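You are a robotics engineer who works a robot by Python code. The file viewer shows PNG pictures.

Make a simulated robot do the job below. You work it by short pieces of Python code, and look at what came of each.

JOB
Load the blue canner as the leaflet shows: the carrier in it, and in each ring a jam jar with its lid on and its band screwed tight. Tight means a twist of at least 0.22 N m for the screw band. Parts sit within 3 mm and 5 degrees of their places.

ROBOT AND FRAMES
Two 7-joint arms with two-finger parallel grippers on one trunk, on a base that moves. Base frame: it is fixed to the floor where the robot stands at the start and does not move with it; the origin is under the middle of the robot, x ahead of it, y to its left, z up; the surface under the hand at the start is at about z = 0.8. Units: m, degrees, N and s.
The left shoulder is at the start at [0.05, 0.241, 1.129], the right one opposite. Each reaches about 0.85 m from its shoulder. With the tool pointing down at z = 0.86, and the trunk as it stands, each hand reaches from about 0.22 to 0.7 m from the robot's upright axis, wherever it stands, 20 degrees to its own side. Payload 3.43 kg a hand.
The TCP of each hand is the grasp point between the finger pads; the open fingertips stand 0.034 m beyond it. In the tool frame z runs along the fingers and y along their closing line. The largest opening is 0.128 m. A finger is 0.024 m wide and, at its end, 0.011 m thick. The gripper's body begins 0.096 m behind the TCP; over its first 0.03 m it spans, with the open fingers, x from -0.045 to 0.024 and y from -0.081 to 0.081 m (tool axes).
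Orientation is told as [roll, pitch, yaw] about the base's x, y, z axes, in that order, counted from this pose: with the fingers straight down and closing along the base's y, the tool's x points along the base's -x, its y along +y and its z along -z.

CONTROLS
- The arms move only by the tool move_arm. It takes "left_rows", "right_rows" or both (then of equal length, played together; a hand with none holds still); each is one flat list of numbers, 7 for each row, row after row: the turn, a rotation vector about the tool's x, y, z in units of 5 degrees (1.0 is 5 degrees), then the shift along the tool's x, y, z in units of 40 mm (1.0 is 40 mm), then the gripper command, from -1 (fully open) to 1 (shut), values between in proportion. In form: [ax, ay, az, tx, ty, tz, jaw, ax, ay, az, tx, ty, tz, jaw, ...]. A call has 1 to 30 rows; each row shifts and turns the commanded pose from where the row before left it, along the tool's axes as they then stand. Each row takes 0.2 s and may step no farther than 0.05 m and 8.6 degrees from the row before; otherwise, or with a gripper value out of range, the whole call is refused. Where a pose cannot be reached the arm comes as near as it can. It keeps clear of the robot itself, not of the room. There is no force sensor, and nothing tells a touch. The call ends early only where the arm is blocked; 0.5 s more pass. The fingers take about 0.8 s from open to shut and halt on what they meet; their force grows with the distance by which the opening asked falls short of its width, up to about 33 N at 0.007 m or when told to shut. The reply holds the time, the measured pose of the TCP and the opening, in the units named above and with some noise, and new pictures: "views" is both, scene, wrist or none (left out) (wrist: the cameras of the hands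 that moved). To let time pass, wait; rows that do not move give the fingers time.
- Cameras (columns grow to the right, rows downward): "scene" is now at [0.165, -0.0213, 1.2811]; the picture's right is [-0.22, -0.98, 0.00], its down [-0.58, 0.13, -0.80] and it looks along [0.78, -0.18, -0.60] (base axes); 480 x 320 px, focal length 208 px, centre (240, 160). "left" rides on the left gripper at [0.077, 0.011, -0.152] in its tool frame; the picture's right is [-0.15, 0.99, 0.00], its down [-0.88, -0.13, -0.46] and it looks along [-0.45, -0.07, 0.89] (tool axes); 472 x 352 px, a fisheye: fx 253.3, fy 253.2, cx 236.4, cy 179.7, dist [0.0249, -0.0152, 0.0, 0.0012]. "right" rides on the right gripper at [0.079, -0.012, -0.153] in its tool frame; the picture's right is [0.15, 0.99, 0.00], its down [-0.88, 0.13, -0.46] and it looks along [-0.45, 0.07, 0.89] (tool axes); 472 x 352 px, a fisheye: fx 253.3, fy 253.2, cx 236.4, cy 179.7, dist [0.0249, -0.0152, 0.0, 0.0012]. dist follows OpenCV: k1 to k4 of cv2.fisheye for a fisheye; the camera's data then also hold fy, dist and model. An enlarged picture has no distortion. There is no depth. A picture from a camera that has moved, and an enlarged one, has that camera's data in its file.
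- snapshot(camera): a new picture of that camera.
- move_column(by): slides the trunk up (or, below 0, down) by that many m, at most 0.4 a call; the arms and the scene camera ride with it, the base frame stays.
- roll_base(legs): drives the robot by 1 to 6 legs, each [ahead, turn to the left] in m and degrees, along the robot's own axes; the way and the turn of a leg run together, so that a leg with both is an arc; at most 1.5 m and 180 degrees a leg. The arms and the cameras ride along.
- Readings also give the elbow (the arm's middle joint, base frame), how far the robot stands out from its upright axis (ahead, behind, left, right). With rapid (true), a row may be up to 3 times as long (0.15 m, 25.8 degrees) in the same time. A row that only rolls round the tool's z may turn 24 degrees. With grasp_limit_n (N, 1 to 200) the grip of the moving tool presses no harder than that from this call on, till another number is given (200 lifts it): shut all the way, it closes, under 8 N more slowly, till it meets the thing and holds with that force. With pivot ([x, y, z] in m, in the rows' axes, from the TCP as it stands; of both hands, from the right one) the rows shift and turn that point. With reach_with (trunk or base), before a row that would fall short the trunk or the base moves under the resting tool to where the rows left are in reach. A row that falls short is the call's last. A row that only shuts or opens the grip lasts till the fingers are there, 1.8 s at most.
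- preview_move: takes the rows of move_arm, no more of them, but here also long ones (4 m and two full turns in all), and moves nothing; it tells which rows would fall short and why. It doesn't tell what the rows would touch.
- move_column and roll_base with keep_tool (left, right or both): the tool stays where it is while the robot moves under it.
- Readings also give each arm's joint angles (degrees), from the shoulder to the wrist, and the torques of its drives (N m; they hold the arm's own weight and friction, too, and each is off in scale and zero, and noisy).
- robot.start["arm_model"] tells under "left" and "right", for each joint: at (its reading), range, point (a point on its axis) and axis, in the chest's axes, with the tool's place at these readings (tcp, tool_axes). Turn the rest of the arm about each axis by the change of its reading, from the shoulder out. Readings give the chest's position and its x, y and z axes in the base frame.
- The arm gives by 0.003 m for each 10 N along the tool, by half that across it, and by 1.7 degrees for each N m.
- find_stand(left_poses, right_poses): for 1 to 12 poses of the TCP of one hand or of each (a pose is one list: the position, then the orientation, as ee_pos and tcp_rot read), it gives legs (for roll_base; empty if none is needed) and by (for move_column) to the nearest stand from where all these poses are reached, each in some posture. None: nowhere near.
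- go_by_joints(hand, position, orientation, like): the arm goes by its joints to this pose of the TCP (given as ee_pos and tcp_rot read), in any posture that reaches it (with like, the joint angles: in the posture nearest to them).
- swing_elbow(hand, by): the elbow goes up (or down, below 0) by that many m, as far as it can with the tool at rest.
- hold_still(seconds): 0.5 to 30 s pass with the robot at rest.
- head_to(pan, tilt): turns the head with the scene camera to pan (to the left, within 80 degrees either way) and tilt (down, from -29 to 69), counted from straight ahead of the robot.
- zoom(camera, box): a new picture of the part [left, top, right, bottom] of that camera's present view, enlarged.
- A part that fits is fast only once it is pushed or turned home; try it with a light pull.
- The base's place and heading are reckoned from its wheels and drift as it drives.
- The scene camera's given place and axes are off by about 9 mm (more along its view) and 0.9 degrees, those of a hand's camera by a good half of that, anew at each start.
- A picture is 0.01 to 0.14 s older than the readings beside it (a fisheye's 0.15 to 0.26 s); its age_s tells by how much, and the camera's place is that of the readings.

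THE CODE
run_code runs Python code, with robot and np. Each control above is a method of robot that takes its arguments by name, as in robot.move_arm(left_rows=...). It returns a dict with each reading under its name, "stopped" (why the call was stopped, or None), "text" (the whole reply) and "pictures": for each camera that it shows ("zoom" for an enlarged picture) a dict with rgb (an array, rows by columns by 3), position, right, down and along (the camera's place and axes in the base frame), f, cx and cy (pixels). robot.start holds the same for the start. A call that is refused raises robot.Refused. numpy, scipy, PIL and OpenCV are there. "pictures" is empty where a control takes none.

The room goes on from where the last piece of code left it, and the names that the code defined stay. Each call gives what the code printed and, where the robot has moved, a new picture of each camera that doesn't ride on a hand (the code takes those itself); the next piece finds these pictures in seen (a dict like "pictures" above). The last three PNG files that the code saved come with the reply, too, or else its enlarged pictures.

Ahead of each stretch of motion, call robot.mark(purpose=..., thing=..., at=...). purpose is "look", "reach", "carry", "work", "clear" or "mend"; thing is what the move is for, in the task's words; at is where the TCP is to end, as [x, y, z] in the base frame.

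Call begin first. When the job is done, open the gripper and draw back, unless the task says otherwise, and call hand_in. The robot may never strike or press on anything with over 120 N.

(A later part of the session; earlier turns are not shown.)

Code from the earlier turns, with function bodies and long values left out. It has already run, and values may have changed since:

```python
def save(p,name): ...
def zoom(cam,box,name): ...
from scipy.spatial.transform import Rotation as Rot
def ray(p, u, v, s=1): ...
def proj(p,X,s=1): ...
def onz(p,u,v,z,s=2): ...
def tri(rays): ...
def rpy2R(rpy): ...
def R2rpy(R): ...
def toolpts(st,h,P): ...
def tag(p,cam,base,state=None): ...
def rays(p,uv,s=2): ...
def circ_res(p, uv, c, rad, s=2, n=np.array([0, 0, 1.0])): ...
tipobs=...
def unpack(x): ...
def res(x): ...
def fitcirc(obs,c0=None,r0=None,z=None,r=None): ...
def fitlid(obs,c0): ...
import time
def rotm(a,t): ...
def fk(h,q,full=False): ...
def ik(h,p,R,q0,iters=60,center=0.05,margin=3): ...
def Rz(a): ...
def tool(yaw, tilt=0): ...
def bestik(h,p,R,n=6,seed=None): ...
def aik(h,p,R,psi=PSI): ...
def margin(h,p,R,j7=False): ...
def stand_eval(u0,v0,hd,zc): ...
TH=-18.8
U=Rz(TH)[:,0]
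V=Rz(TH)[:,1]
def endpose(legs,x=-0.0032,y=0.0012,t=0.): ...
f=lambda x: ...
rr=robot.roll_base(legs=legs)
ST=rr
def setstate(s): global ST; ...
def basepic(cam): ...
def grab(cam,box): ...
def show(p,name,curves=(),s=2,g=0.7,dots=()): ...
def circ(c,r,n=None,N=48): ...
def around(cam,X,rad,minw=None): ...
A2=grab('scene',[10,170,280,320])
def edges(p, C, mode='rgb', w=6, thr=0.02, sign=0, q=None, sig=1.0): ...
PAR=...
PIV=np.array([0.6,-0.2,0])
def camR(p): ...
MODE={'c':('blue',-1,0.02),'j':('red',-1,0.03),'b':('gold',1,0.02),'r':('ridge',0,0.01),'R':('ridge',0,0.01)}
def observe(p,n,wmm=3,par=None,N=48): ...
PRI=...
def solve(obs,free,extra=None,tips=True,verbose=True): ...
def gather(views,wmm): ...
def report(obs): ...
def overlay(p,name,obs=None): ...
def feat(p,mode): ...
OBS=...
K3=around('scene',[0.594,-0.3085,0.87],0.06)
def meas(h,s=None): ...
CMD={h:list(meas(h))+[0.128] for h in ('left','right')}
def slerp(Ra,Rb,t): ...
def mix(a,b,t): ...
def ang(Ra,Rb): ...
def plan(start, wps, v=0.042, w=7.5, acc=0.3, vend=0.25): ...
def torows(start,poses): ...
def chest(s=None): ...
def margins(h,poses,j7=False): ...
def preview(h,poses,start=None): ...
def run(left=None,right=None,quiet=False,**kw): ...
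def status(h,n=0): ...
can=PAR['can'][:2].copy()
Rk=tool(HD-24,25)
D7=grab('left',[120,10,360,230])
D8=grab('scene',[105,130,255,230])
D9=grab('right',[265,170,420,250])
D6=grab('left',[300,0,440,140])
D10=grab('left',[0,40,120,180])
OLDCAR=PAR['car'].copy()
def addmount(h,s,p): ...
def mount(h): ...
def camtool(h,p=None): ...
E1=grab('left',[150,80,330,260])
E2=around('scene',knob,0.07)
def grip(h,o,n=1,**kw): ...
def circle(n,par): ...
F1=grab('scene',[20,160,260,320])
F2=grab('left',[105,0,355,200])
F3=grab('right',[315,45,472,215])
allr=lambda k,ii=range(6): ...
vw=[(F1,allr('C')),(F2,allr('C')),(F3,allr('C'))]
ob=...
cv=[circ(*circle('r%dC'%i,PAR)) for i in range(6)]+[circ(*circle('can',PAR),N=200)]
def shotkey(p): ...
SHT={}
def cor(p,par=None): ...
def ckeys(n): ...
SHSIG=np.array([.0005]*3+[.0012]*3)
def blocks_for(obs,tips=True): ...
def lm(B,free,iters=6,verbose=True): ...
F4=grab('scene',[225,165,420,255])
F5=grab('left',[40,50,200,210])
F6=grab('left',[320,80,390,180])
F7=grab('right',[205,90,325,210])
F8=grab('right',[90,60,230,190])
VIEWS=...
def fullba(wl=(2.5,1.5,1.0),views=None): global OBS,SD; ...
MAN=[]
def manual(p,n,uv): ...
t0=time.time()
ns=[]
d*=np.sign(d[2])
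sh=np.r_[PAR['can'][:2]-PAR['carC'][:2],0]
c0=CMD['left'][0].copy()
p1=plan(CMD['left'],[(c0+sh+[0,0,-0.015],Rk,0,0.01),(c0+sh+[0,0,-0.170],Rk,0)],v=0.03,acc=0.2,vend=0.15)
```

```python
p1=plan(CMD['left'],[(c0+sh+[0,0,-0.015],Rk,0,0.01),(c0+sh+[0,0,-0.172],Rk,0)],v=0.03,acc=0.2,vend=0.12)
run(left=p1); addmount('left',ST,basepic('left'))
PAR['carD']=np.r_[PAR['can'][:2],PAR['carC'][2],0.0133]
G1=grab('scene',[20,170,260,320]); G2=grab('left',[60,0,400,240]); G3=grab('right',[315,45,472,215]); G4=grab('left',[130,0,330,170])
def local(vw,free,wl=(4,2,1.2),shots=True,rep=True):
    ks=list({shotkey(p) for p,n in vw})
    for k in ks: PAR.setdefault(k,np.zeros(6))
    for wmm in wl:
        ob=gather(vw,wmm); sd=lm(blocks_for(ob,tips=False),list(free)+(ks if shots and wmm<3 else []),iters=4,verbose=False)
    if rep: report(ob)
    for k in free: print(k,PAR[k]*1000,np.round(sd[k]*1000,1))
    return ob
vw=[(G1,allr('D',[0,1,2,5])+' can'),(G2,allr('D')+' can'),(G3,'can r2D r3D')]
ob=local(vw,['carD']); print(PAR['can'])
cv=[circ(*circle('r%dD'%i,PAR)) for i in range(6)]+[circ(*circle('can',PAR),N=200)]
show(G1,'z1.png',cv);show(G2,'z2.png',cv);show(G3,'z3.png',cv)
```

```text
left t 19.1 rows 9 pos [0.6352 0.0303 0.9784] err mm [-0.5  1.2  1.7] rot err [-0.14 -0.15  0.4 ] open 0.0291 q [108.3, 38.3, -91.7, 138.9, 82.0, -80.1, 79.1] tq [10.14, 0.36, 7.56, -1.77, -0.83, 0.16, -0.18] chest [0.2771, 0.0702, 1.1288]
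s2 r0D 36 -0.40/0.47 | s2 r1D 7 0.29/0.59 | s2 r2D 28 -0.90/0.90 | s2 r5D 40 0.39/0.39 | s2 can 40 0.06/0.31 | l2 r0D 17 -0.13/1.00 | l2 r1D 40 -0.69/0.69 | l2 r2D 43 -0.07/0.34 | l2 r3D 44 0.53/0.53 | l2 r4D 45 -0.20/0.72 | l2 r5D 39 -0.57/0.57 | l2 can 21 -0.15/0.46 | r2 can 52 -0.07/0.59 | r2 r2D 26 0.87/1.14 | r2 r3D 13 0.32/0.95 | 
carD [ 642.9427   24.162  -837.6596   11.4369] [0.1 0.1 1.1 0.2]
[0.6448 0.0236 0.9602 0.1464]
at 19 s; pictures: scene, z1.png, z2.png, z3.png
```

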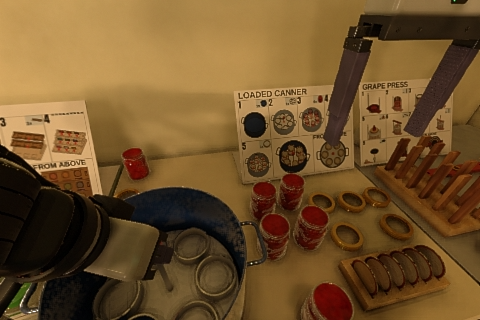

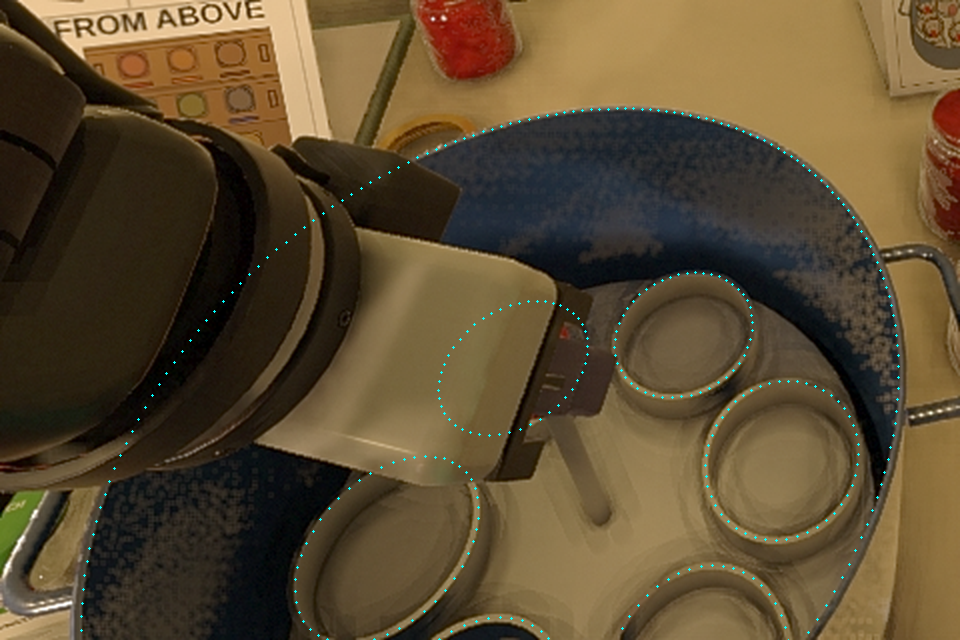

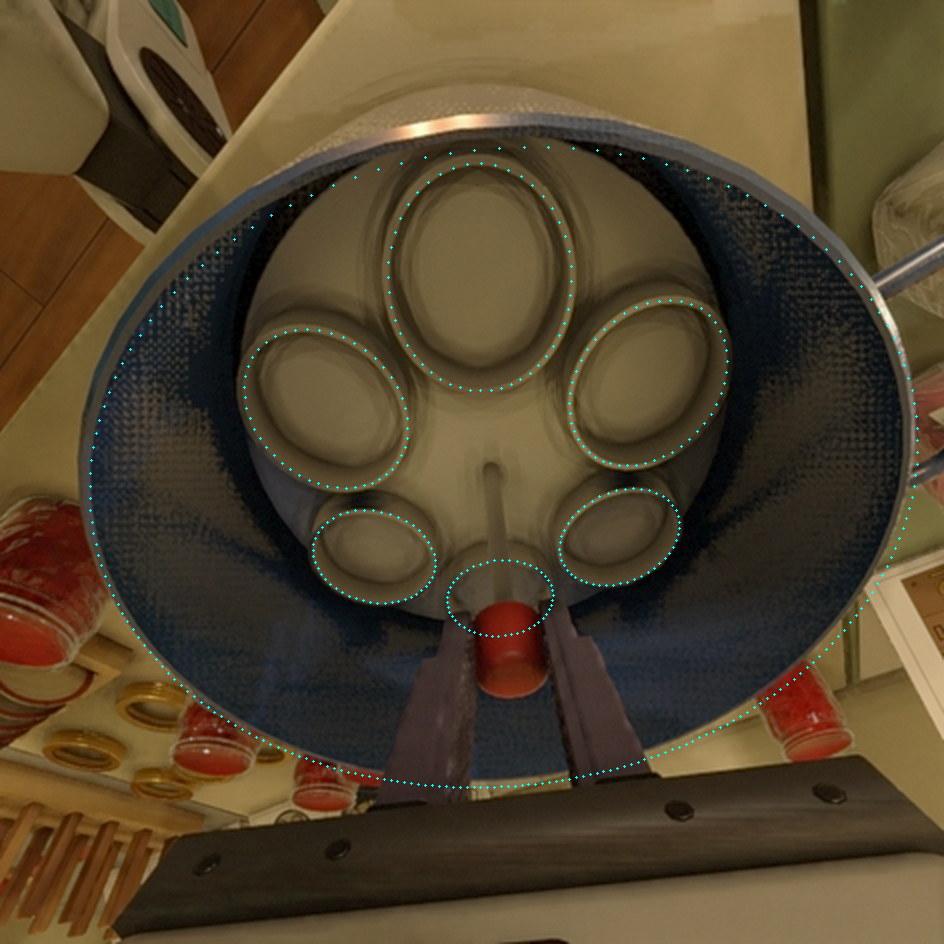

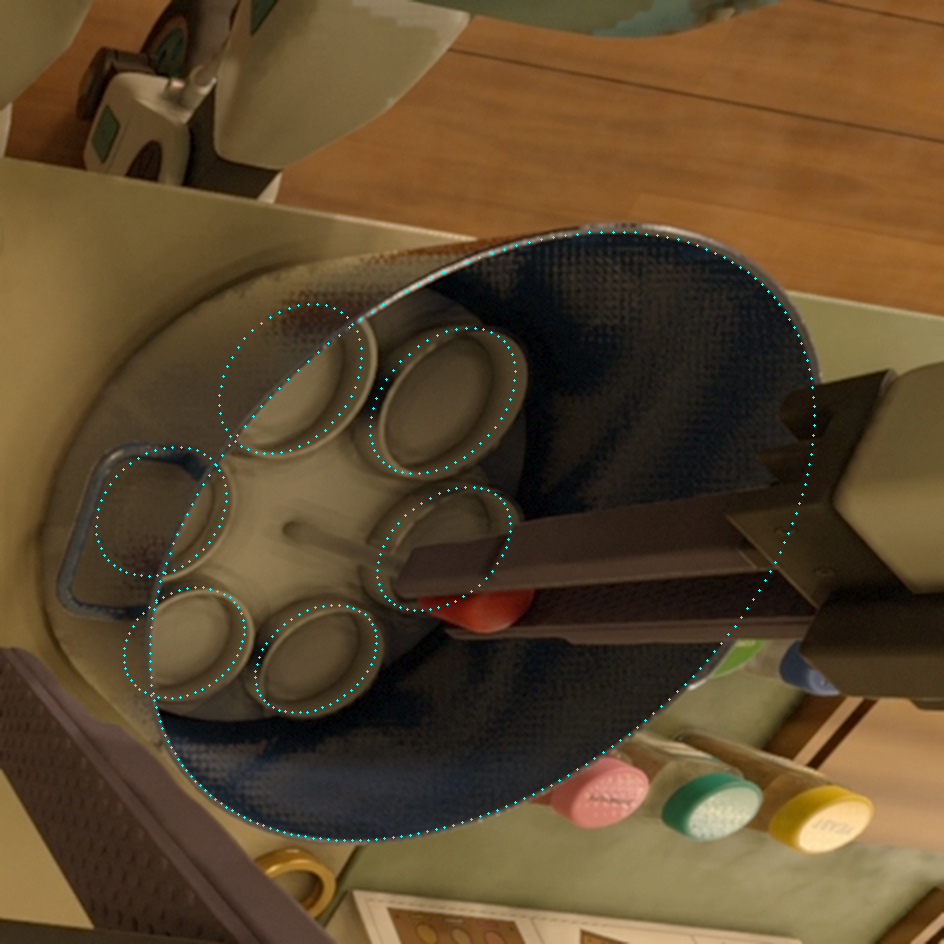

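```python
def settle(t=0.5):
    s=robot.hold_still(seconds=t); setstate(s); return s
settle(); status('left'); addmount('left',ST,basepic('left'))
G1=grab('scene',[20,170,260,320]); G2=grab('left',[60,0,400,240]); G3=grab('right',[315,45,472,215]); G4=grab('left',[130,0,330,170]); G5=grab('left',[0,60,160,240]); G6=grab('left',[300,60,460,220]); G7=grab('right',[205,90,325,210]); G8=grab('scene',[225,165,420,255])
bad={id(p) for p in [E1,F2,F5,F6,F3]}
VIEWS=[v for v in VIEWS if id(v[0]) not in bad]+[(F3,'can')]; MAN.clear()
VIEWS+=[(G1,allr('D',[0,2,5])+' can'),(G2,allr('D')+' can'),(G3,'can '+allr('D',[0,1,3])),(G4,allr('D',[2,3,4])),(G5,'can jA'),(G6,'can'),(G7,'jB jC jD jE'),(G8,'jB jC jD jE b1 b2 b3 b4 b5')]
for k in ['sh_left_17.0','sh_left_12.2','sh_left_19.1','sh_right_19.1','sh_scene_19.1']: PAR.pop(k,None)
fullba((4,2.5,1.5,1.0))
for k,v in PAR.items(): print(k,v*1000,np.round(SD[k]*1000,1) if not k.startswith('sh') else '')
cv=[circ(*circle('r%dD'%i,PAR)) for i in range(6)]+[circ(*circle('can',PAR),N=200)]
show(G1,'z1.png',cv);show(G2,'z2.png',cv);show(G3,'z3.png',cv)
```

```text
left t 19.6 rows 0 pos [0.6352 0.0304 0.9786] err mm [-0.5  1.3  1.9] rot err [-0.2  -0.08  0.16] open 0.0291 q [108.3, 38.3, -91.7, 138.8, 82.1, -80.1, 79.1] tq [11.21, 0.7, 8.19, -1.66, -0.93, 0.14, -0.12] chest [0.2771, 0.0702, 1.1288]
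cost 2213.2 step 0.00011
cost 1723.0 step 0.00008
cost 1252.0 step 0.00004
cost 1136.0 step 0.00001
scene [ -0.8369   1.9352  -4.7488  -4.7209  -5.145  -20.5979] [0.5 0.5 0.7 0.7 1.1 0.9]
left [ -3.3403  -1.5542 -12.9215   5.8258  -3.8173   6.8338] [0.3 0.3 0.7 0.8 1.  1. ]
right [-0.9154  7.8132 -4.8783 -3.1213  2.8509  3.4066] [0.3 0.4 0.7 0.9 1.  1.1]
odo [5.676  0.2064 5.6344] [0.5 0.4 0.8]
tip [11.4359 34.282   0.2725] [0.2 0.5 0.2]
can [645.8565  23.5709 959.6571 146.4086] [0.4 0.4 0.6 0.2]
car [ 913.8885 -130.222  -846.3807] [0.5 0.5 1.5]
ring [ 92.0847 830.9488  38.5818] [0.1 0.7 0.1]
jam [891.9486  29.9865] [0.7 0. ]
bnd [817.8738  27.7463] [0.7 0. ]
jA [ 455.3089 -202.8252] [0.4 0.4]
jB [ 593.9476 -309.415 ] [0.4 0.4]
jC [ 620.9125 -215.3194] [0.4 0.3]
jD [ 710.2309 -349.4046] [0.4 0.4]
jE [ 721.9673 -259.3172] [0.4 0.4]
b1 [ 495.5698 -538.5179] [0.5 0.6]
b2 [ 544.1224 -397.1523] [0.4 0.5]
b3 [ 654.3559 -427.9342] [0.5 0.5]
b4 [ 613.381  -512.2658] [0.5 0.6]
b5 [ 585.5049 -594.8744] [0.6 0.7]
jF [1066.5971   13.0479] [0.8 0.6]
b6 [960.3794  66.1139] [0.7 0.6]
carB [ 938.2607 -147.1826 -842.6511] [0.5 0.5 1.4]
carC [ 649.8295   24.0348 -840.2037  184.3727] [0.6 0.4 1.4 0.5]
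sh_right_5.3 [-0.194  -0.2507  0.109   0.3686 -0.7006  0.1324] 
sh_left_5.3 [ 0.9801 -0.2157 -0.3064  1.6636 -1.6227  1.7658] 
sh_scene_5.3 [-0.1421  0.3736  0.0977  0.629   0.3046  0.0705] 
sh_scene_0.0 [ 0.4864 -0.1626  0.1338  0.0108  0.0449 -0.2556] 
sh_left_0.0 [-0.0502  0.3512 -0.2068 -0.1373  0.0163 -0.5474] 
sh_right_0.0 [ 0.697  -0.0686 -0.6058  0.3598  1.5339  1.1919] 
sh_left_10.5 [-0.4132  0.3185 -0.4908  0.0337  1.1597 -1.1495] 
sh_scene_10.5 [-0.3748 -0.0462  0.3966 -0.2746  0.3611  0.7639] 
sh_right_10.5 [-0.4071  0.0784  0.3789 -0.118   0.0154 -0.4094] 
sh_scene_12.2 [-0.06    0.0194  0.0104 -0.157  -0.2279 -0.1124] 
sh_scene_17.0 [-0.0696 -0.1729 -0.1185 -0.3438  0.0542 -0.4074] 
sh_right_17.0 [-0.1015  0.1242 -0.347  -0.0692 -0.1552 -0.3825] 
carD [ 643.2902   23.8619 -841.1022   12.9217] [0.5 0.4 1.3 0.3]
sh_scene_19.6 [ 0.1518  0.0081 -0.5385  0.0676 -0.611  -0.3557] 
sh_left_19.6 [-0.0876 -0.2113  0.9515 -1.6609  0.9217  0.1901] 
sh_right_19.6 [-0.2282 -0.0927  0.277  -0.2329 -0.8718 -0.4859]
at 20 s; pictures: scene, z1.png, z2.png, z3.png
```

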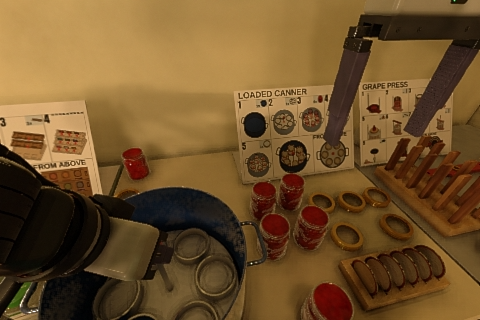

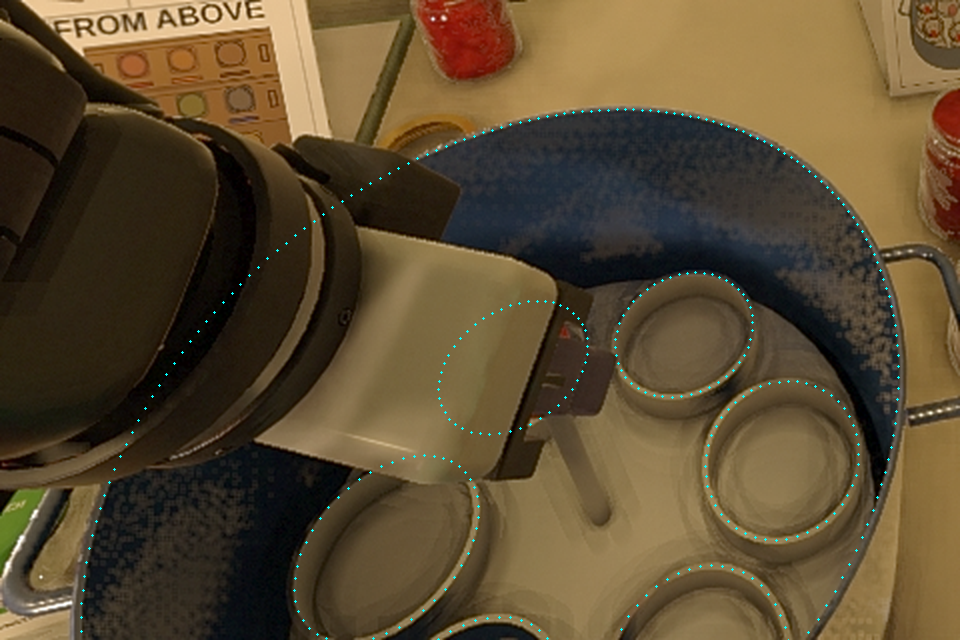

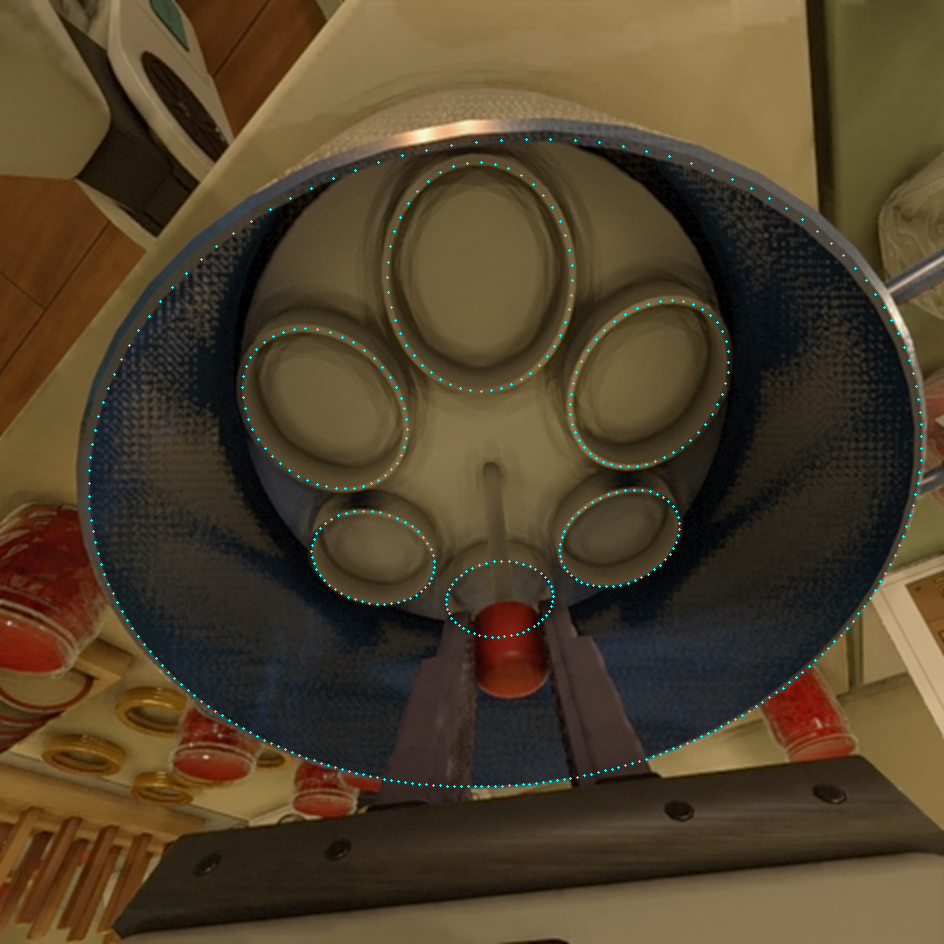

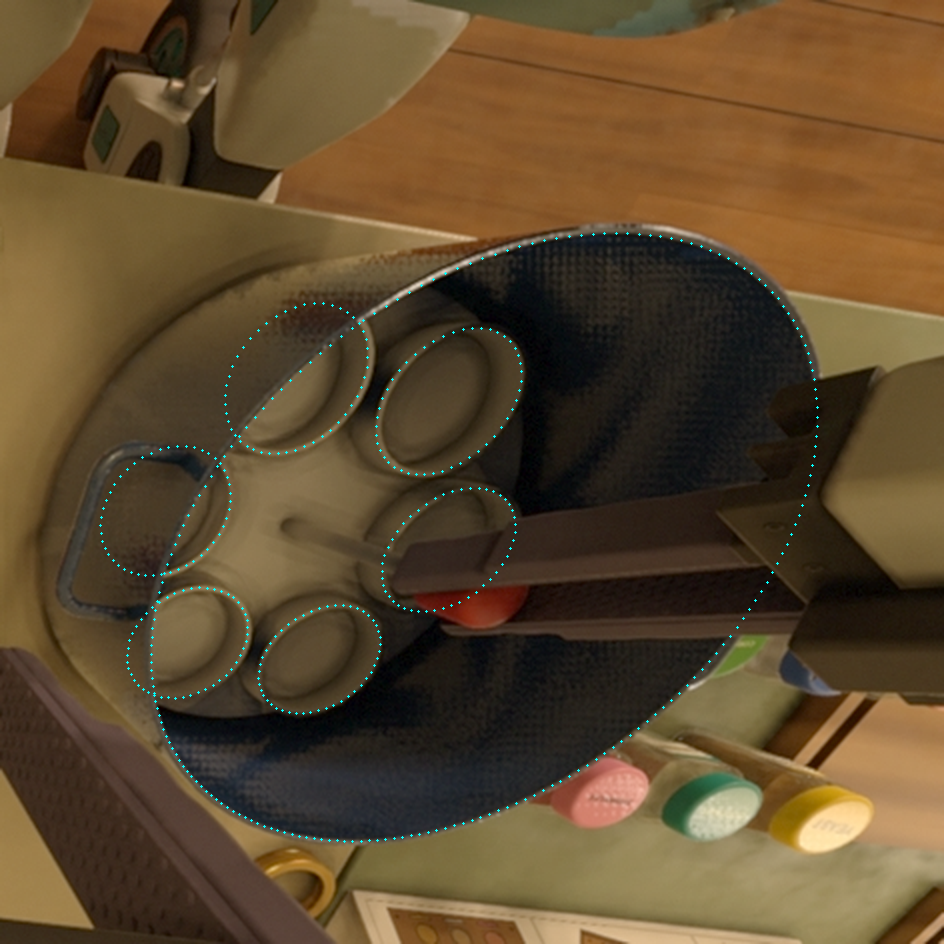

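```python
c0=CMD['left'][0].copy(); sh=np.r_[PAR['can'][:2]-PAR['carD'][:2],0]+[0.0003,0,0]
p1=[(c0+sh+[0,0,-0.004],Rk,0),(c0+sh+[0,0,-0.008],Rk,0),(c0+sh+[0,0,-0.0112],Rk,0)]
run(left=p1+[p1[-1]]*2)
PAR['carE']=np.r_[PAR['can'][:2],PAR['carD'][2],0.0035]
def lookcar(k):
    G1=grab('scene',[20,170,260,320]); G2=grab('left',[60,0,400,240]); G3=grab('right',[315,45,472,215]); G4=grab('left',[130,0,330,170])
    vw=[(G1,allr(k,[0,2,5])+' can'),(G2,allr(k)+' can'),(G3,'can '+allr(k,[0,1,3])),(G4,allr(k,[2,3,4]))]
    local(vw,['car'+k]); print('off centre mm',(PAR['car'+k][:2]-PAR['can'][:2])*1000)
    cv=[circ(*circle('r%d%s'%(i,k),PAR)) for i in range(6)]+[circ(*circle('can',PAR),N=200)]
    show(G2,'z1.png',cv);show(G3,'z2.png',cv); return vw
vw=lookcar('E')
```

```text
left t 20.6 rows 5 pos [0.6392 0.0289 0.9666] err mm [0.7 0.1 1.1] rot err [-0.2  -0.22  0.4 ] open 0.0291 q [107.4, 38.1, -93.7, 138.9, 79.5, -79.0, 79.6] tq [11.11, 0.45, 8.04, -1.04, -0.77, 0.1, -0.19] chest [0.2771, 0.0702, 1.1291]
s2 r0E 34 -0.38/0.42 | s2 r2E 26 -0.65/0.76 | s2 r5E 40 0.35/0.42 | s2 can 41 -0.05/0.29 | l2 r0E 7 -0.10/0.52 | l2 r1E 39 -0.52/0.61 | l2 r2E 46 -0.20/0.57 | l2 r3E 45 0.47/0.47 | l2 r4E 42 -0.14/0.41 | l2 r5E 35 -0.45/0.51 | l2 can 58 0.06/0.26 | r2 can 61 0.01/0.27 | r2 r0E 31 -0.52/0.90 | r2 r1E 36 -0.48/0.48 | r2 r3E 43 -0.75/0.79 | l2 r2E 35 0.58/0.87 | l2 r3E 25 -0.27/0.62 | l2 r4E 38 -0.53/0.71 | 
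carE [ 646.7047   22.7196 -840.2928    1.8059] [0.1 0.1 1.  0.1]
off centre mm [ 0.8482 -0.8513]
at 21 s; pictures: scene, z1.png, z2.png
```

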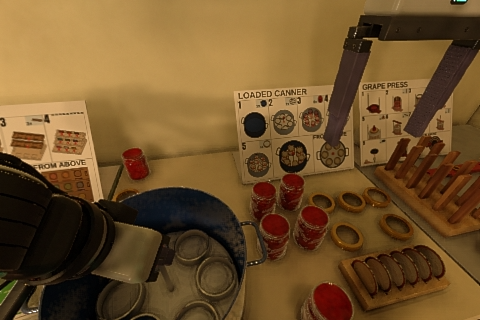

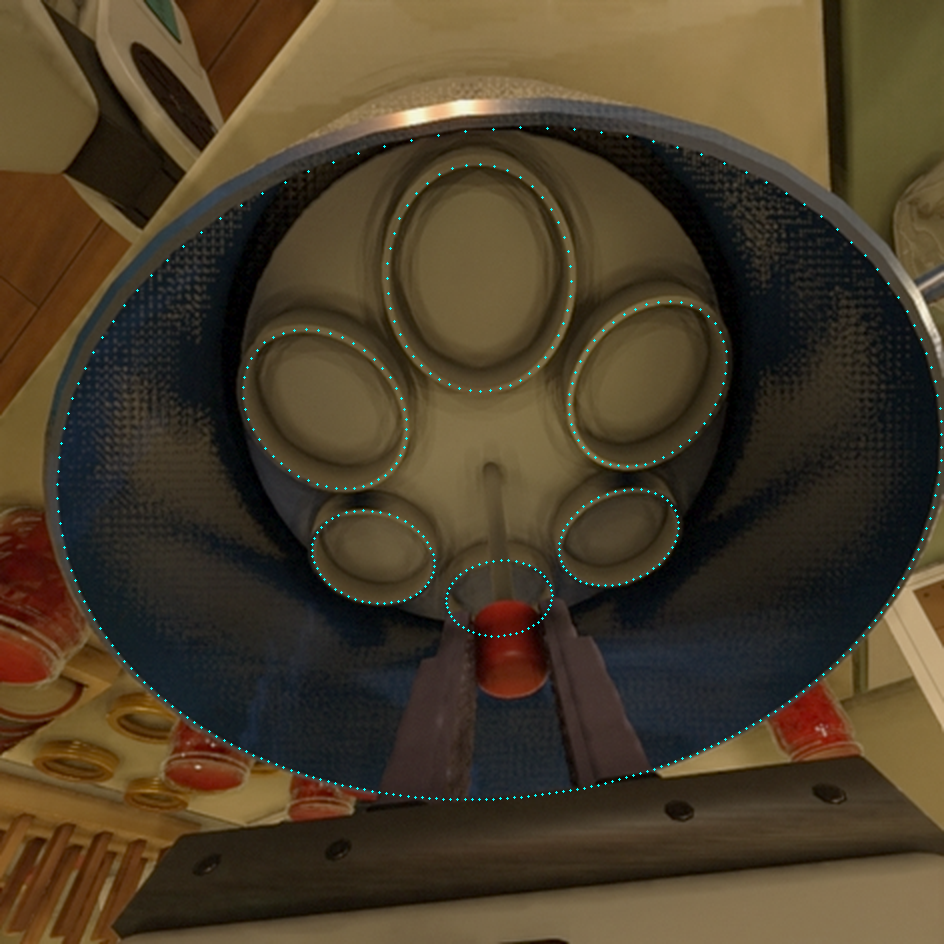

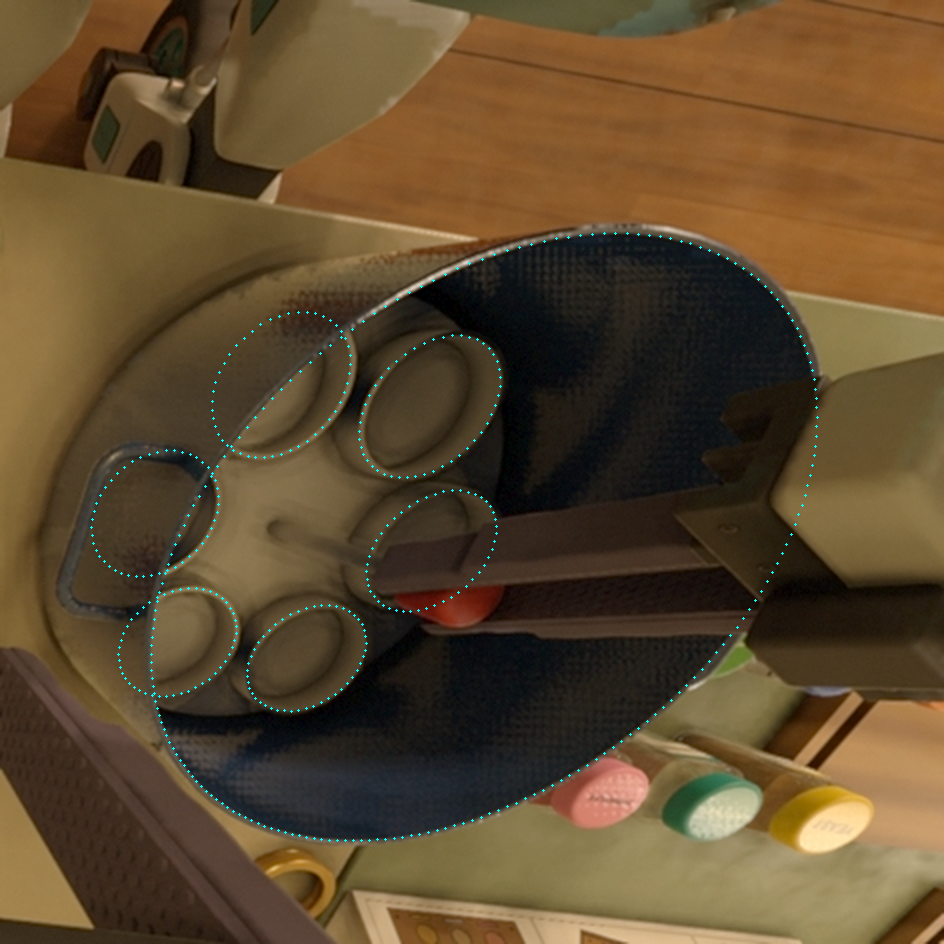

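```python
def circle(n,par):
    if n=='can': return par['can'][:3],par['can'][3]
    if n[0]=='j': return np.r_[par[n][:2],par['jam'][0]+(par[n][2] if len(par[n])>2 else 0)],par['jam'][1]
    if n[0]=='b': return np.r_[par[n][:2],par['bnd'][0]+(par[n][2] if len(par[n])>2 else 0)],par['bnd'][1]
    if n[0]=='r':
        c=par['car'+n[2:]]; a=c[2]+np.radians(60*int(n[1])); g=par['ring']; d=g[0]*np.array([np.cos(a),np.sin(a)])
        C=np.array([c[0]+d[0],c[1]+d[1],g[1]+(c[3] if len(c)>3 else 0)])
        if len(c)>4:
            nn=np.r_[c[4:6],1]; C[2]-=d@c[4:6]; return C,g[2],nn/np.linalg.norm(nn)
        return C,g[2]
def observe(p,n,wmm=3,par=None,N=48):
    par=par or PAR; cc=circle(n,par); q=cor(p,par); pxmm=p['f']/np.linalg.norm(cc[0]-q['position'])/1000
    m,sg,thr=MODE[n[0]]
    if n=='can': N=96
    return edges(p,circ(*cc,N=N),m,w=max(1.5,wmm*pxmm),thr=thr,sign=sg,q=q,sig=max(1,pxmm*0.7) if m=='ridge' else 1)
def report(obs):
    for p,n,uv in obs:
        c=circle(n,PAR); q=cor(p); r_=circ_res(q,uv,*c[:2],**({'n':c[2]} if len(c)>2 else {}))*np.linalg.norm(c[0]-q['position'])*1000
        print(p['cam'][0]+str(p.get('stand',2)),n,len(uv),'%.2f/%.2f'%(np.median(r_),np.median(np.abs(r_))),end=' | ')
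    print()
for k in 'CDE': PAR['car'+k]=np.r_[PAR['car'+k][:4],-0.01,0.005]
VIEWS+=vw
fullba((2.5,1.5,1.0))
for k,v in PAR.items():
    if not k.startswith('sh'): print(k,v*1000,np.round(SD[k]*1000,1))
```

```text
cost 2032.6 step 0.00073
cost 1669.8 step 0.00010
cost 1516.5 step 0.00012
scene [ -0.6524   2.0357  -5.0003  -5.0423  -5.8252 -20.2332] [0.5 0.5 0.7 0.7 1.1 0.8]
left [ -3.3294  -1.3502 -12.9499   6.9294  -3.6275   6.5915] [0.3 0.3 0.7 0.7 1.  0.9]
right [-1.1113  7.9728 -4.8261 -2.2194  3.4931  3.5081] [0.3 0.3 0.7 0.8 1.  1. ]
odo [5.6934 0.3176 5.652 ] [0.5 0.4 0.8]
tip [11.4384 34.3461  0.2981] [0.2 0.5 0.2]
can [645.6531  23.8507 959.6575 146.4152] [0.4 0.3 0.6 0.2]
car [ 913.5915 -129.8213 -846.555 ] [0.5 0.5 1.5]
ring [ 92.0953 830.8588  38.5384] [0.1 0.7 0. ]
jam [891.8315  29.9783] [0.6 0. ]
bnd [817.6533  27.7401] [0.7 0. ]
jA [ 455.1693 -202.5979] [0.4 0.3]
jB [ 593.8058 -309.1202] [0.4 0.3]
jC [ 620.7401 -215.0286] [0.3 0.3]
jD [ 710.0321 -349.0528] [0.4 0.4]
jE [ 721.785  -259.0085] [0.4 0.4]
b1 [ 495.4579 -538.1789] [0.5 0.6]
b2 [ 543.9904 -396.847 ] [0.4 0.4]
b3 [ 654.2033 -427.5842] [0.4 0.5]
b4 [ 613.2337 -511.8753] [0.5 0.6]
b5 [ 585.384  -594.4337] [0.6 0.7]
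jF [1066.4098   13.3761] [0.7 0.6]
b6 [960.2516  66.5508] [0.6 0.6]
carB [ 938.0187 -146.7945 -842.746 ] [0.5 0.5 1.3]
carC [ 649.6996   24.3775 -841.388   184.3328   -6.6046    2.0835] [0.5 0.4 1.5 0.5 1.8 1.6]
carD [ 643.003    24.2393 -838.7182   13.105    10.1536  -11.3069] [0.4 0.4 1.3 0.2 1.4 1.4]
carE [ 646.6299   23.0605 -839.4693    1.5999    3.1727   -3.0096] [0.4 0.4 1.5 0.3 1.4 1.4]
at 21 s; pictures: none, as the robot has not moved
```

```python
def uv_(X): X=np.array(X); return np.array([X@U,X@V,X[2]])
H1=grab('scene',[30,85,170,215]); show(H1,'z1.png')
q=cor(A2)
print('spice leaflet BR',uv_(onz(q,337,228,0.8)))
jB=PAR['jB']
cv=[circ(np.r_[jB,z_],r_) for z_,r_ in [(0.805,0.036),(0.87,0.036),(0.897,0.0325),(0.88,0.0325)]]
show(K3,'z2.png',cv)
jA=PAR['jA']; cv=[circ(np.r_[jA,z_],r_) for z_,r_ in [(0.805,0.036),(0.87,0.036),(0.897,0.0325),(0.88,0.0325)]]
H2=around('left',np.r_[jA,0.85],0.06); show(H2,'z3.png',cv)
```

```text
spice leaflet BR [0.888 0.438 0.8  ]
at 21 s; pictures: z1.png, z2.png, z3.png
```

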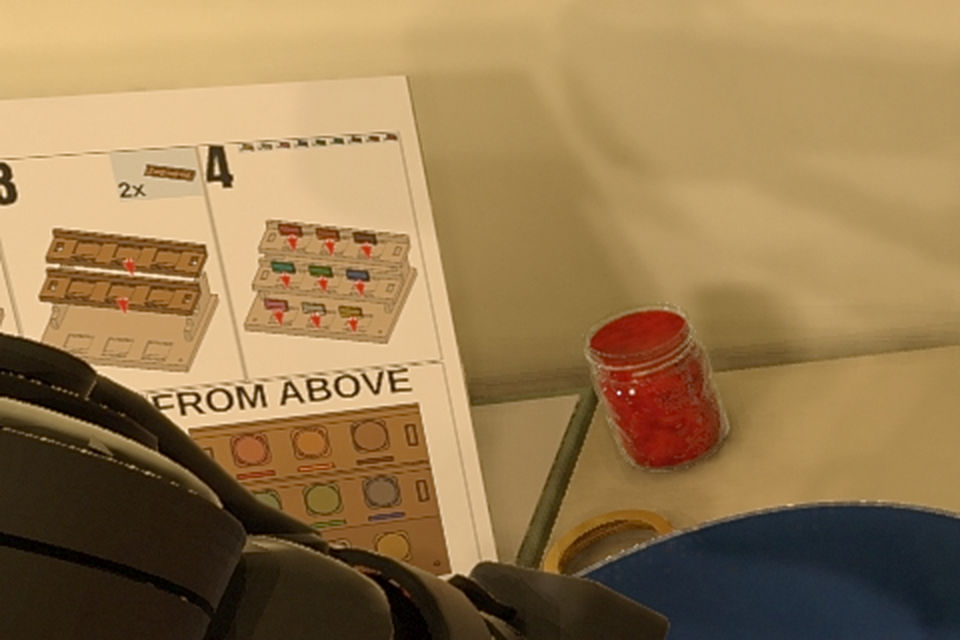

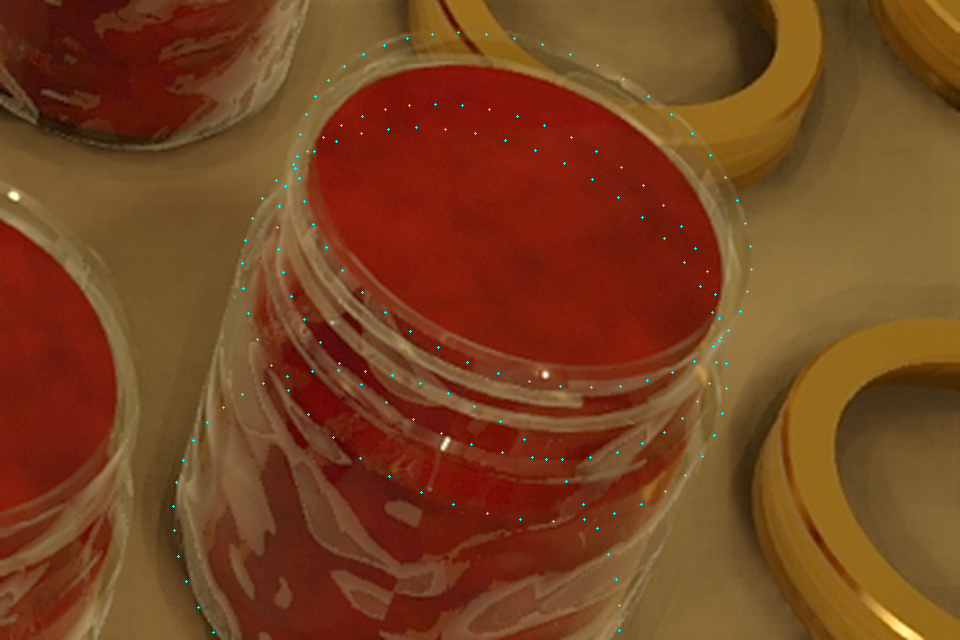

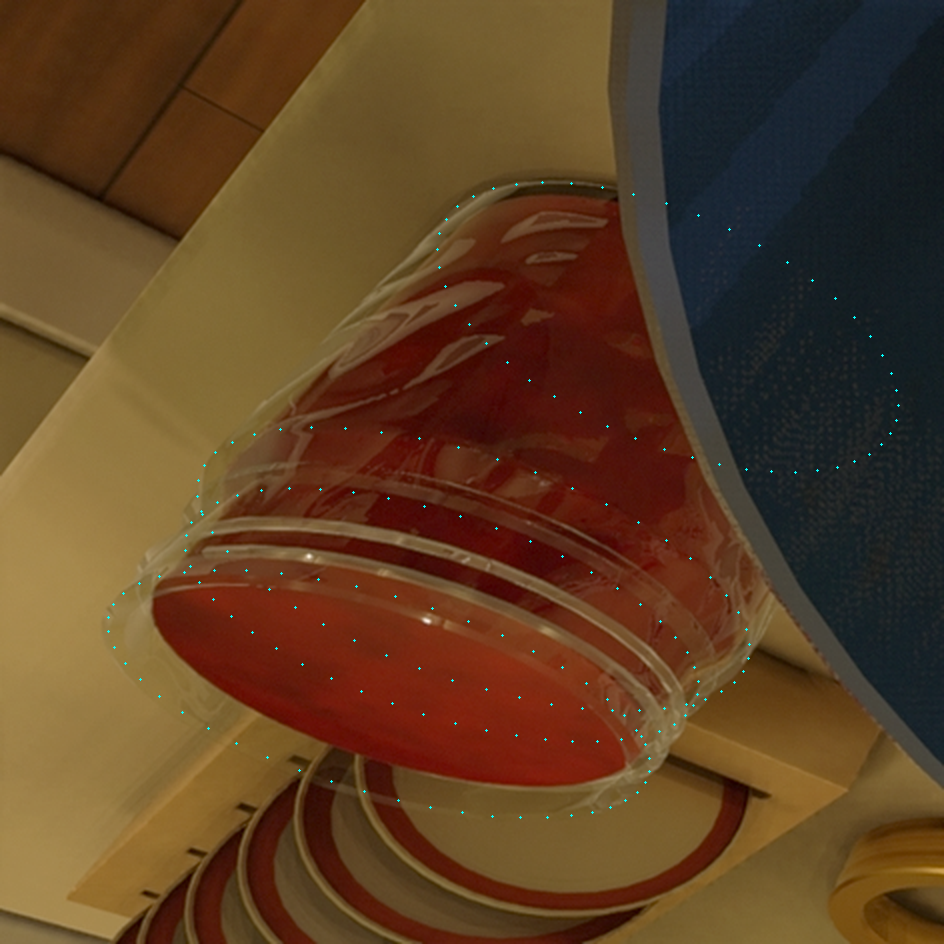

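```python
def onplane(p,u,v,n,d,s=2):
    o,r_=ray(cor(p),u,v,s); return o+r_*(d-o@n)/(r_@n)
print('spice top',uv_(onplane(H1,407,76,V,0.438)))
bs=basepic('scene'); bl=uv_(onz(cor(bs),243,184,0.8,1)); print('canner leaflet BL',bl,'BR',uv_(onz(cor(bs),354,170,0.8,1)),'top',uv_(onplane(bs,234,92,V,bl[1],1)))
print('wall',uv_(onz(cor(H1),800,362,0.8)))
def boxpts(x,y,z,st=0.004):
    g=[np.linspace(a,b,max(2,int(np.ceil((b-a)/st))+1)) for a,b in (x,y,z)]
    X=np.stack(np.meshgrid(*g,indexing='ij'),-1); m=np.zeros(X.shape[:3],bool); m[[0,-1]]=True; m[:,[0,-1]]=True; m[:,:,[0,-1]]=True
    return X[m]
def fingerpts(o):
    F=[]
    for s in (-1,1):
        for z0,z1,t in [(0.006,0.034,0.011),(-0.02,0.006,0.0175),(-0.05,-0.02,0.021),(-0.096,-0.05,0.026)]:
            b=boxpts((-0.012,0.012),(o/2,o/2+t),(z0,z1)); b[:,1]*=s; F.append(b)
    return np.concatenate(F)
BODY=np.concatenate([boxpts((-0.045,0.024),(-0.081,0.081),(-0.126,-0.096),0.008),boxpts((-0.05,0.04),(-0.075,0.075),(-0.18,-0.126),0.012),boxpts((0.02,0.105),(-0.035,0.035),(-0.195,-0.135),0.012),boxpts((-0.04,0.04),(-0.04,0.04),(-0.28,-0.18),0.02)])
def d_cyl(X,c,r,z0,z1):
    dr=np.linalg.norm(X[:,:2]-np.array(c)[:2],axis=1)-r; dz=np.maximum(z0-X[:,2],X[:,2]-z1)
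    return (np.hypot(np.maximum(dr,0),np.maximum(dz,0))+np.minimum(np.maximum(dr,dz),0)).min()
def d_wall(X):
    dr=np.abs(np.linalg.norm(X[:,:2]-PAR['can'][:2],axis=1)-0.148)-0.002; dz=X[:,2]-0.96
    return (np.hypot(np.maximum(dr,0),np.maximum(dz,0))+np.minimum(np.maximum(dr,dz),0)).min()
def d_box(X,c,R,hs):
    q=np.abs((X-c)@R)-hs; return (np.linalg.norm(np.maximum(q,0),axis=1)+np.minimum(q.max(1),0)).min()
RT=Rz(TH)
def leaflet(u0,v0,v1,u1,z1):
    a=np.array([u1-u0,0,z1-0.8]); L=np.linalg.norm(a); a/=L; R=RT@np.array([a,[0,1,0],np.cross(a,[0,1,0])]).T
    return RT@np.array([(u0+u1)/2,(v0+v1)/2,(0.8+z1)/2]),R,np.array([L/2,abs(v1-v0)/2,0.003])
```

```text
spice top [1.0352 0.438  1.0627]
canner leaflet BL [0.8924 0.0157 0.8   ] BR [ 0.8854 -0.3997  0.8   ] top [1.0484 0.0157 1.0568]
wall [1.0896 0.2809 0.8   ]
at 21 s; pictures: none, as the robot has not moved
```

```python
LEAF=[leaflet(0.888,0.438,0.86,1.035,1.063),leaflet(0.89,-0.40,0.016,1.04,1.06)]
def ringc(i,k='E'): return circle('r%d%s'%(i,k),PAR)[0]
def clear(pose,jars=(),skip=()):
    p,R,o=pose; F=p+fingerpts(o)@R.T; Bd=p+BODY@R.T; X=np.r_[F,Bd]
    d={'wall':d_wall(X),'knob':d_cyl(X,PAR['can'],0.015,0.8,0.968),'leaf':min(d_box(X,*l) for l in LEAF),'table':X[:,2].min()-0.8,'back':1.089-(X@U).max()}
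    for i,c in enumerate(jars): d['j%d'%i]=d_cyl(X,c,0.037,0.8,c[2] if len(c)>2 else 0.9)
    return {k:int(round(v*1000)) for k,v in d.items() if v<0.04 and k not in skip}
def jargrasp(c,yaw,tilt,dz=0):
    R=tool(yaw,tilt); f=Rz(yaw)[:,0]; t=np.radians(tilt)
    if tilt==0: tip=np.r_[c[:2],0.880+dz]
    else: tip=np.r_[c[:2],0.8785+dz]-0.004*f+0.0115*(np.cos(t)*f+[0,0,np.sin(t)])
    return tip-0.034*R[:,2],R
for yaw in [0,10,20,30]:
  for tilt in [28,31,34]:
    g,R=jargrasp(PAR['jF'],TH+yaw,tilt); g2,R2_=jargrasp(ringc(1),12,tilt,0.009)
    print(yaw,tilt,margins('left',[(g,R),(g+[0,0,.05]-0.02*Rz(TH+yaw)[:,0],R),(g+[0,0,.18]-0.1*U,R),(g2+[0,0,.175],R2_),(g2,R2_)],True),clear((g,R,0.085)),clear((g2,R2_,0.08)))
```

```text
0 28 [31, 41, 38, 28, 24] {'leaf': 13} {'wall': 25, 'knob': 28}
0 31 [40, 45, 41, 26, 23] {'leaf': 13} {'wall': 25, 'knob': 24}
0 34 [43, 47, 42, 27, 22] {'leaf': 13} {'wall': 26, 'knob': 20}
10 28 [28, 38, 37, 28, 24] {'leaf': 19} {'wall': 25, 'knob': 28}
10 31 [36, 41, 38, 26, 23] {'leaf': 20} {'wall': 25, 'knob': 24}
10 34 [39, 43, 39, 27, 22] {'leaf': 22} {'wall': 26, 'knob': 20}
20 28 [19, 33, 34, 28, 24] {'leaf': 26} {'wall': 25, 'knob': 28}
20 31 [31, 36, 36, 26, 23] {'leaf': 26} {'wall': 25, 'knob': 24}
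20 34 [34, 38, 36, 27, 22] {'leaf': 27} {'wall': 26, 'knob': 20}
30 28 [-99, 22, 31, 28, 24] {'leaf': 31} {'wall': 25, 'knob': 28}
30 31 [16, 28, 32, 26, 23] {'leaf': 33} {'wall': 25, 'knob': 24}
30 34 [27, 31, 33, 27, 22] {'leaf': 34} {'wall': 26, 'knob': 20}
at 21 s; pictures: none, as the robot has not moved
```

```python
gF,RF=jargrasp(PAR['jF'],TH+15,30)
c0=CMD['left'][0].copy()
robot.mark(purpose='clear',thing='carrier',at=[float(x) for x in c0-0.06*Rk[:,2]])
grip('left',0.06)
preF=gF-0.055*RF[:,2]
p1=plan(CMD['left'],[(c0-0.03*Rk[:,2]+[0,0,0.06],Rk,0.065,0.04),(preF-0.07*RF[:,2]-0.04*U+[0,0,0.02],RF,0.09,0.06),(preF,RF,0.09)])
print(len(p1),preview('left',p1)); print([clear(x) for x in p1])
robot.mark(purpose='reach',thing='jam jar',at=[float(x) for x in gF])
run(left=p1+[p1[-1]]*2); addmount('left',ST,basepic('left'))
I1=around('left',np.r_[PAR['jF'],0.88],0.06); I2=grab('scene',[20,170,260,320]); I3=grab('right',[315,45,472,215]); I4=around('scene',np.r_[PAR['jF'],0.9],0.07); I5=grab('left',[130,0,330,120])
PAR['carF']=PAR['carE'][:4].copy()
vw=[(I1,'jF'),(I4,'jF'),(I2,allr('F',[0,1,2,5])+' can'),(I3,'can '+allr('F',[0,1,2,3]))]
local(vw,['carF','jF'])
cv=[circ(*circle('r%dF'%i,PAR)) for i in range(6)]+[circ(*circle('can',PAR),N=200),circ(*circle('jF',PAR)),circ(*circle('b6',PAR))]
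show(I1,'z1.png',cv);show(I2,'z2.png',cv);show(I4,'z3.png',cv)
```

```text
left t 21.4 rows 1 pos [0.6393 0.0288 0.9668] err mm [0.8 0.  1.3] rot err [-0.27 -0.29  0.3 ] open 0.0601 q [107.4, 38.2, -93.7, 138.9, 79.4, -79.0, 79.5] tq [9.12, 0.03, 6.6, -0.7, -0.24, -0.02, -0.15] chest [0.2768, 0.0703, 1.1291]
14 every row is in reach
[{'knob': 14}, {'knob': 20}, {}, {}, {}, {}, {}, {}, {}, {}, {}, {}, {'leaf': 32}, {'leaf': 29}]
left t 24.7 rows 16 pos [1.0297 0.0158 0.9653] err mm [ 1.7 -0.1  4. ] rot err [-0.09  0.01  0.15] open 0.0902 q [97.4, 16.1, -98.0, 49.2, 76.1, -70.6, 52.1] tq [16.32, 1.19, 6.25, -0.27, -0.36, 0.46, -0.07] chest [0.2767, 0.0703, 1.1284]
l2 jF 29 0.13/0.26 | s2 jF 28 0.03/0.17 | s2 r0F 40 -0.62/0.64 | s2 r1F 34 -0.13/0.54 | s2 r2F 33 -0.42/0.52 | s2 r5F 44 -0.13/0.47 | s2 can 51 0.16/0.42 | r2 can 70 -0.03/0.36 | r2 r0F 30 -0.52/0.81 | r2 r1F 39 -0.82/1.16 | r2 r2F 30 0.67/1.17 | r2 r3F 33 -0.53/0.65 | 
carF [ 646.6819   23.0502 -844.9614    0.9414] [0.2 0.2 1.3 0.3]
jF [1069.3523   15.1907] [0.6 0.4]
at 25 s; pictures: scene, z1.png, z2.png, z3.png
```

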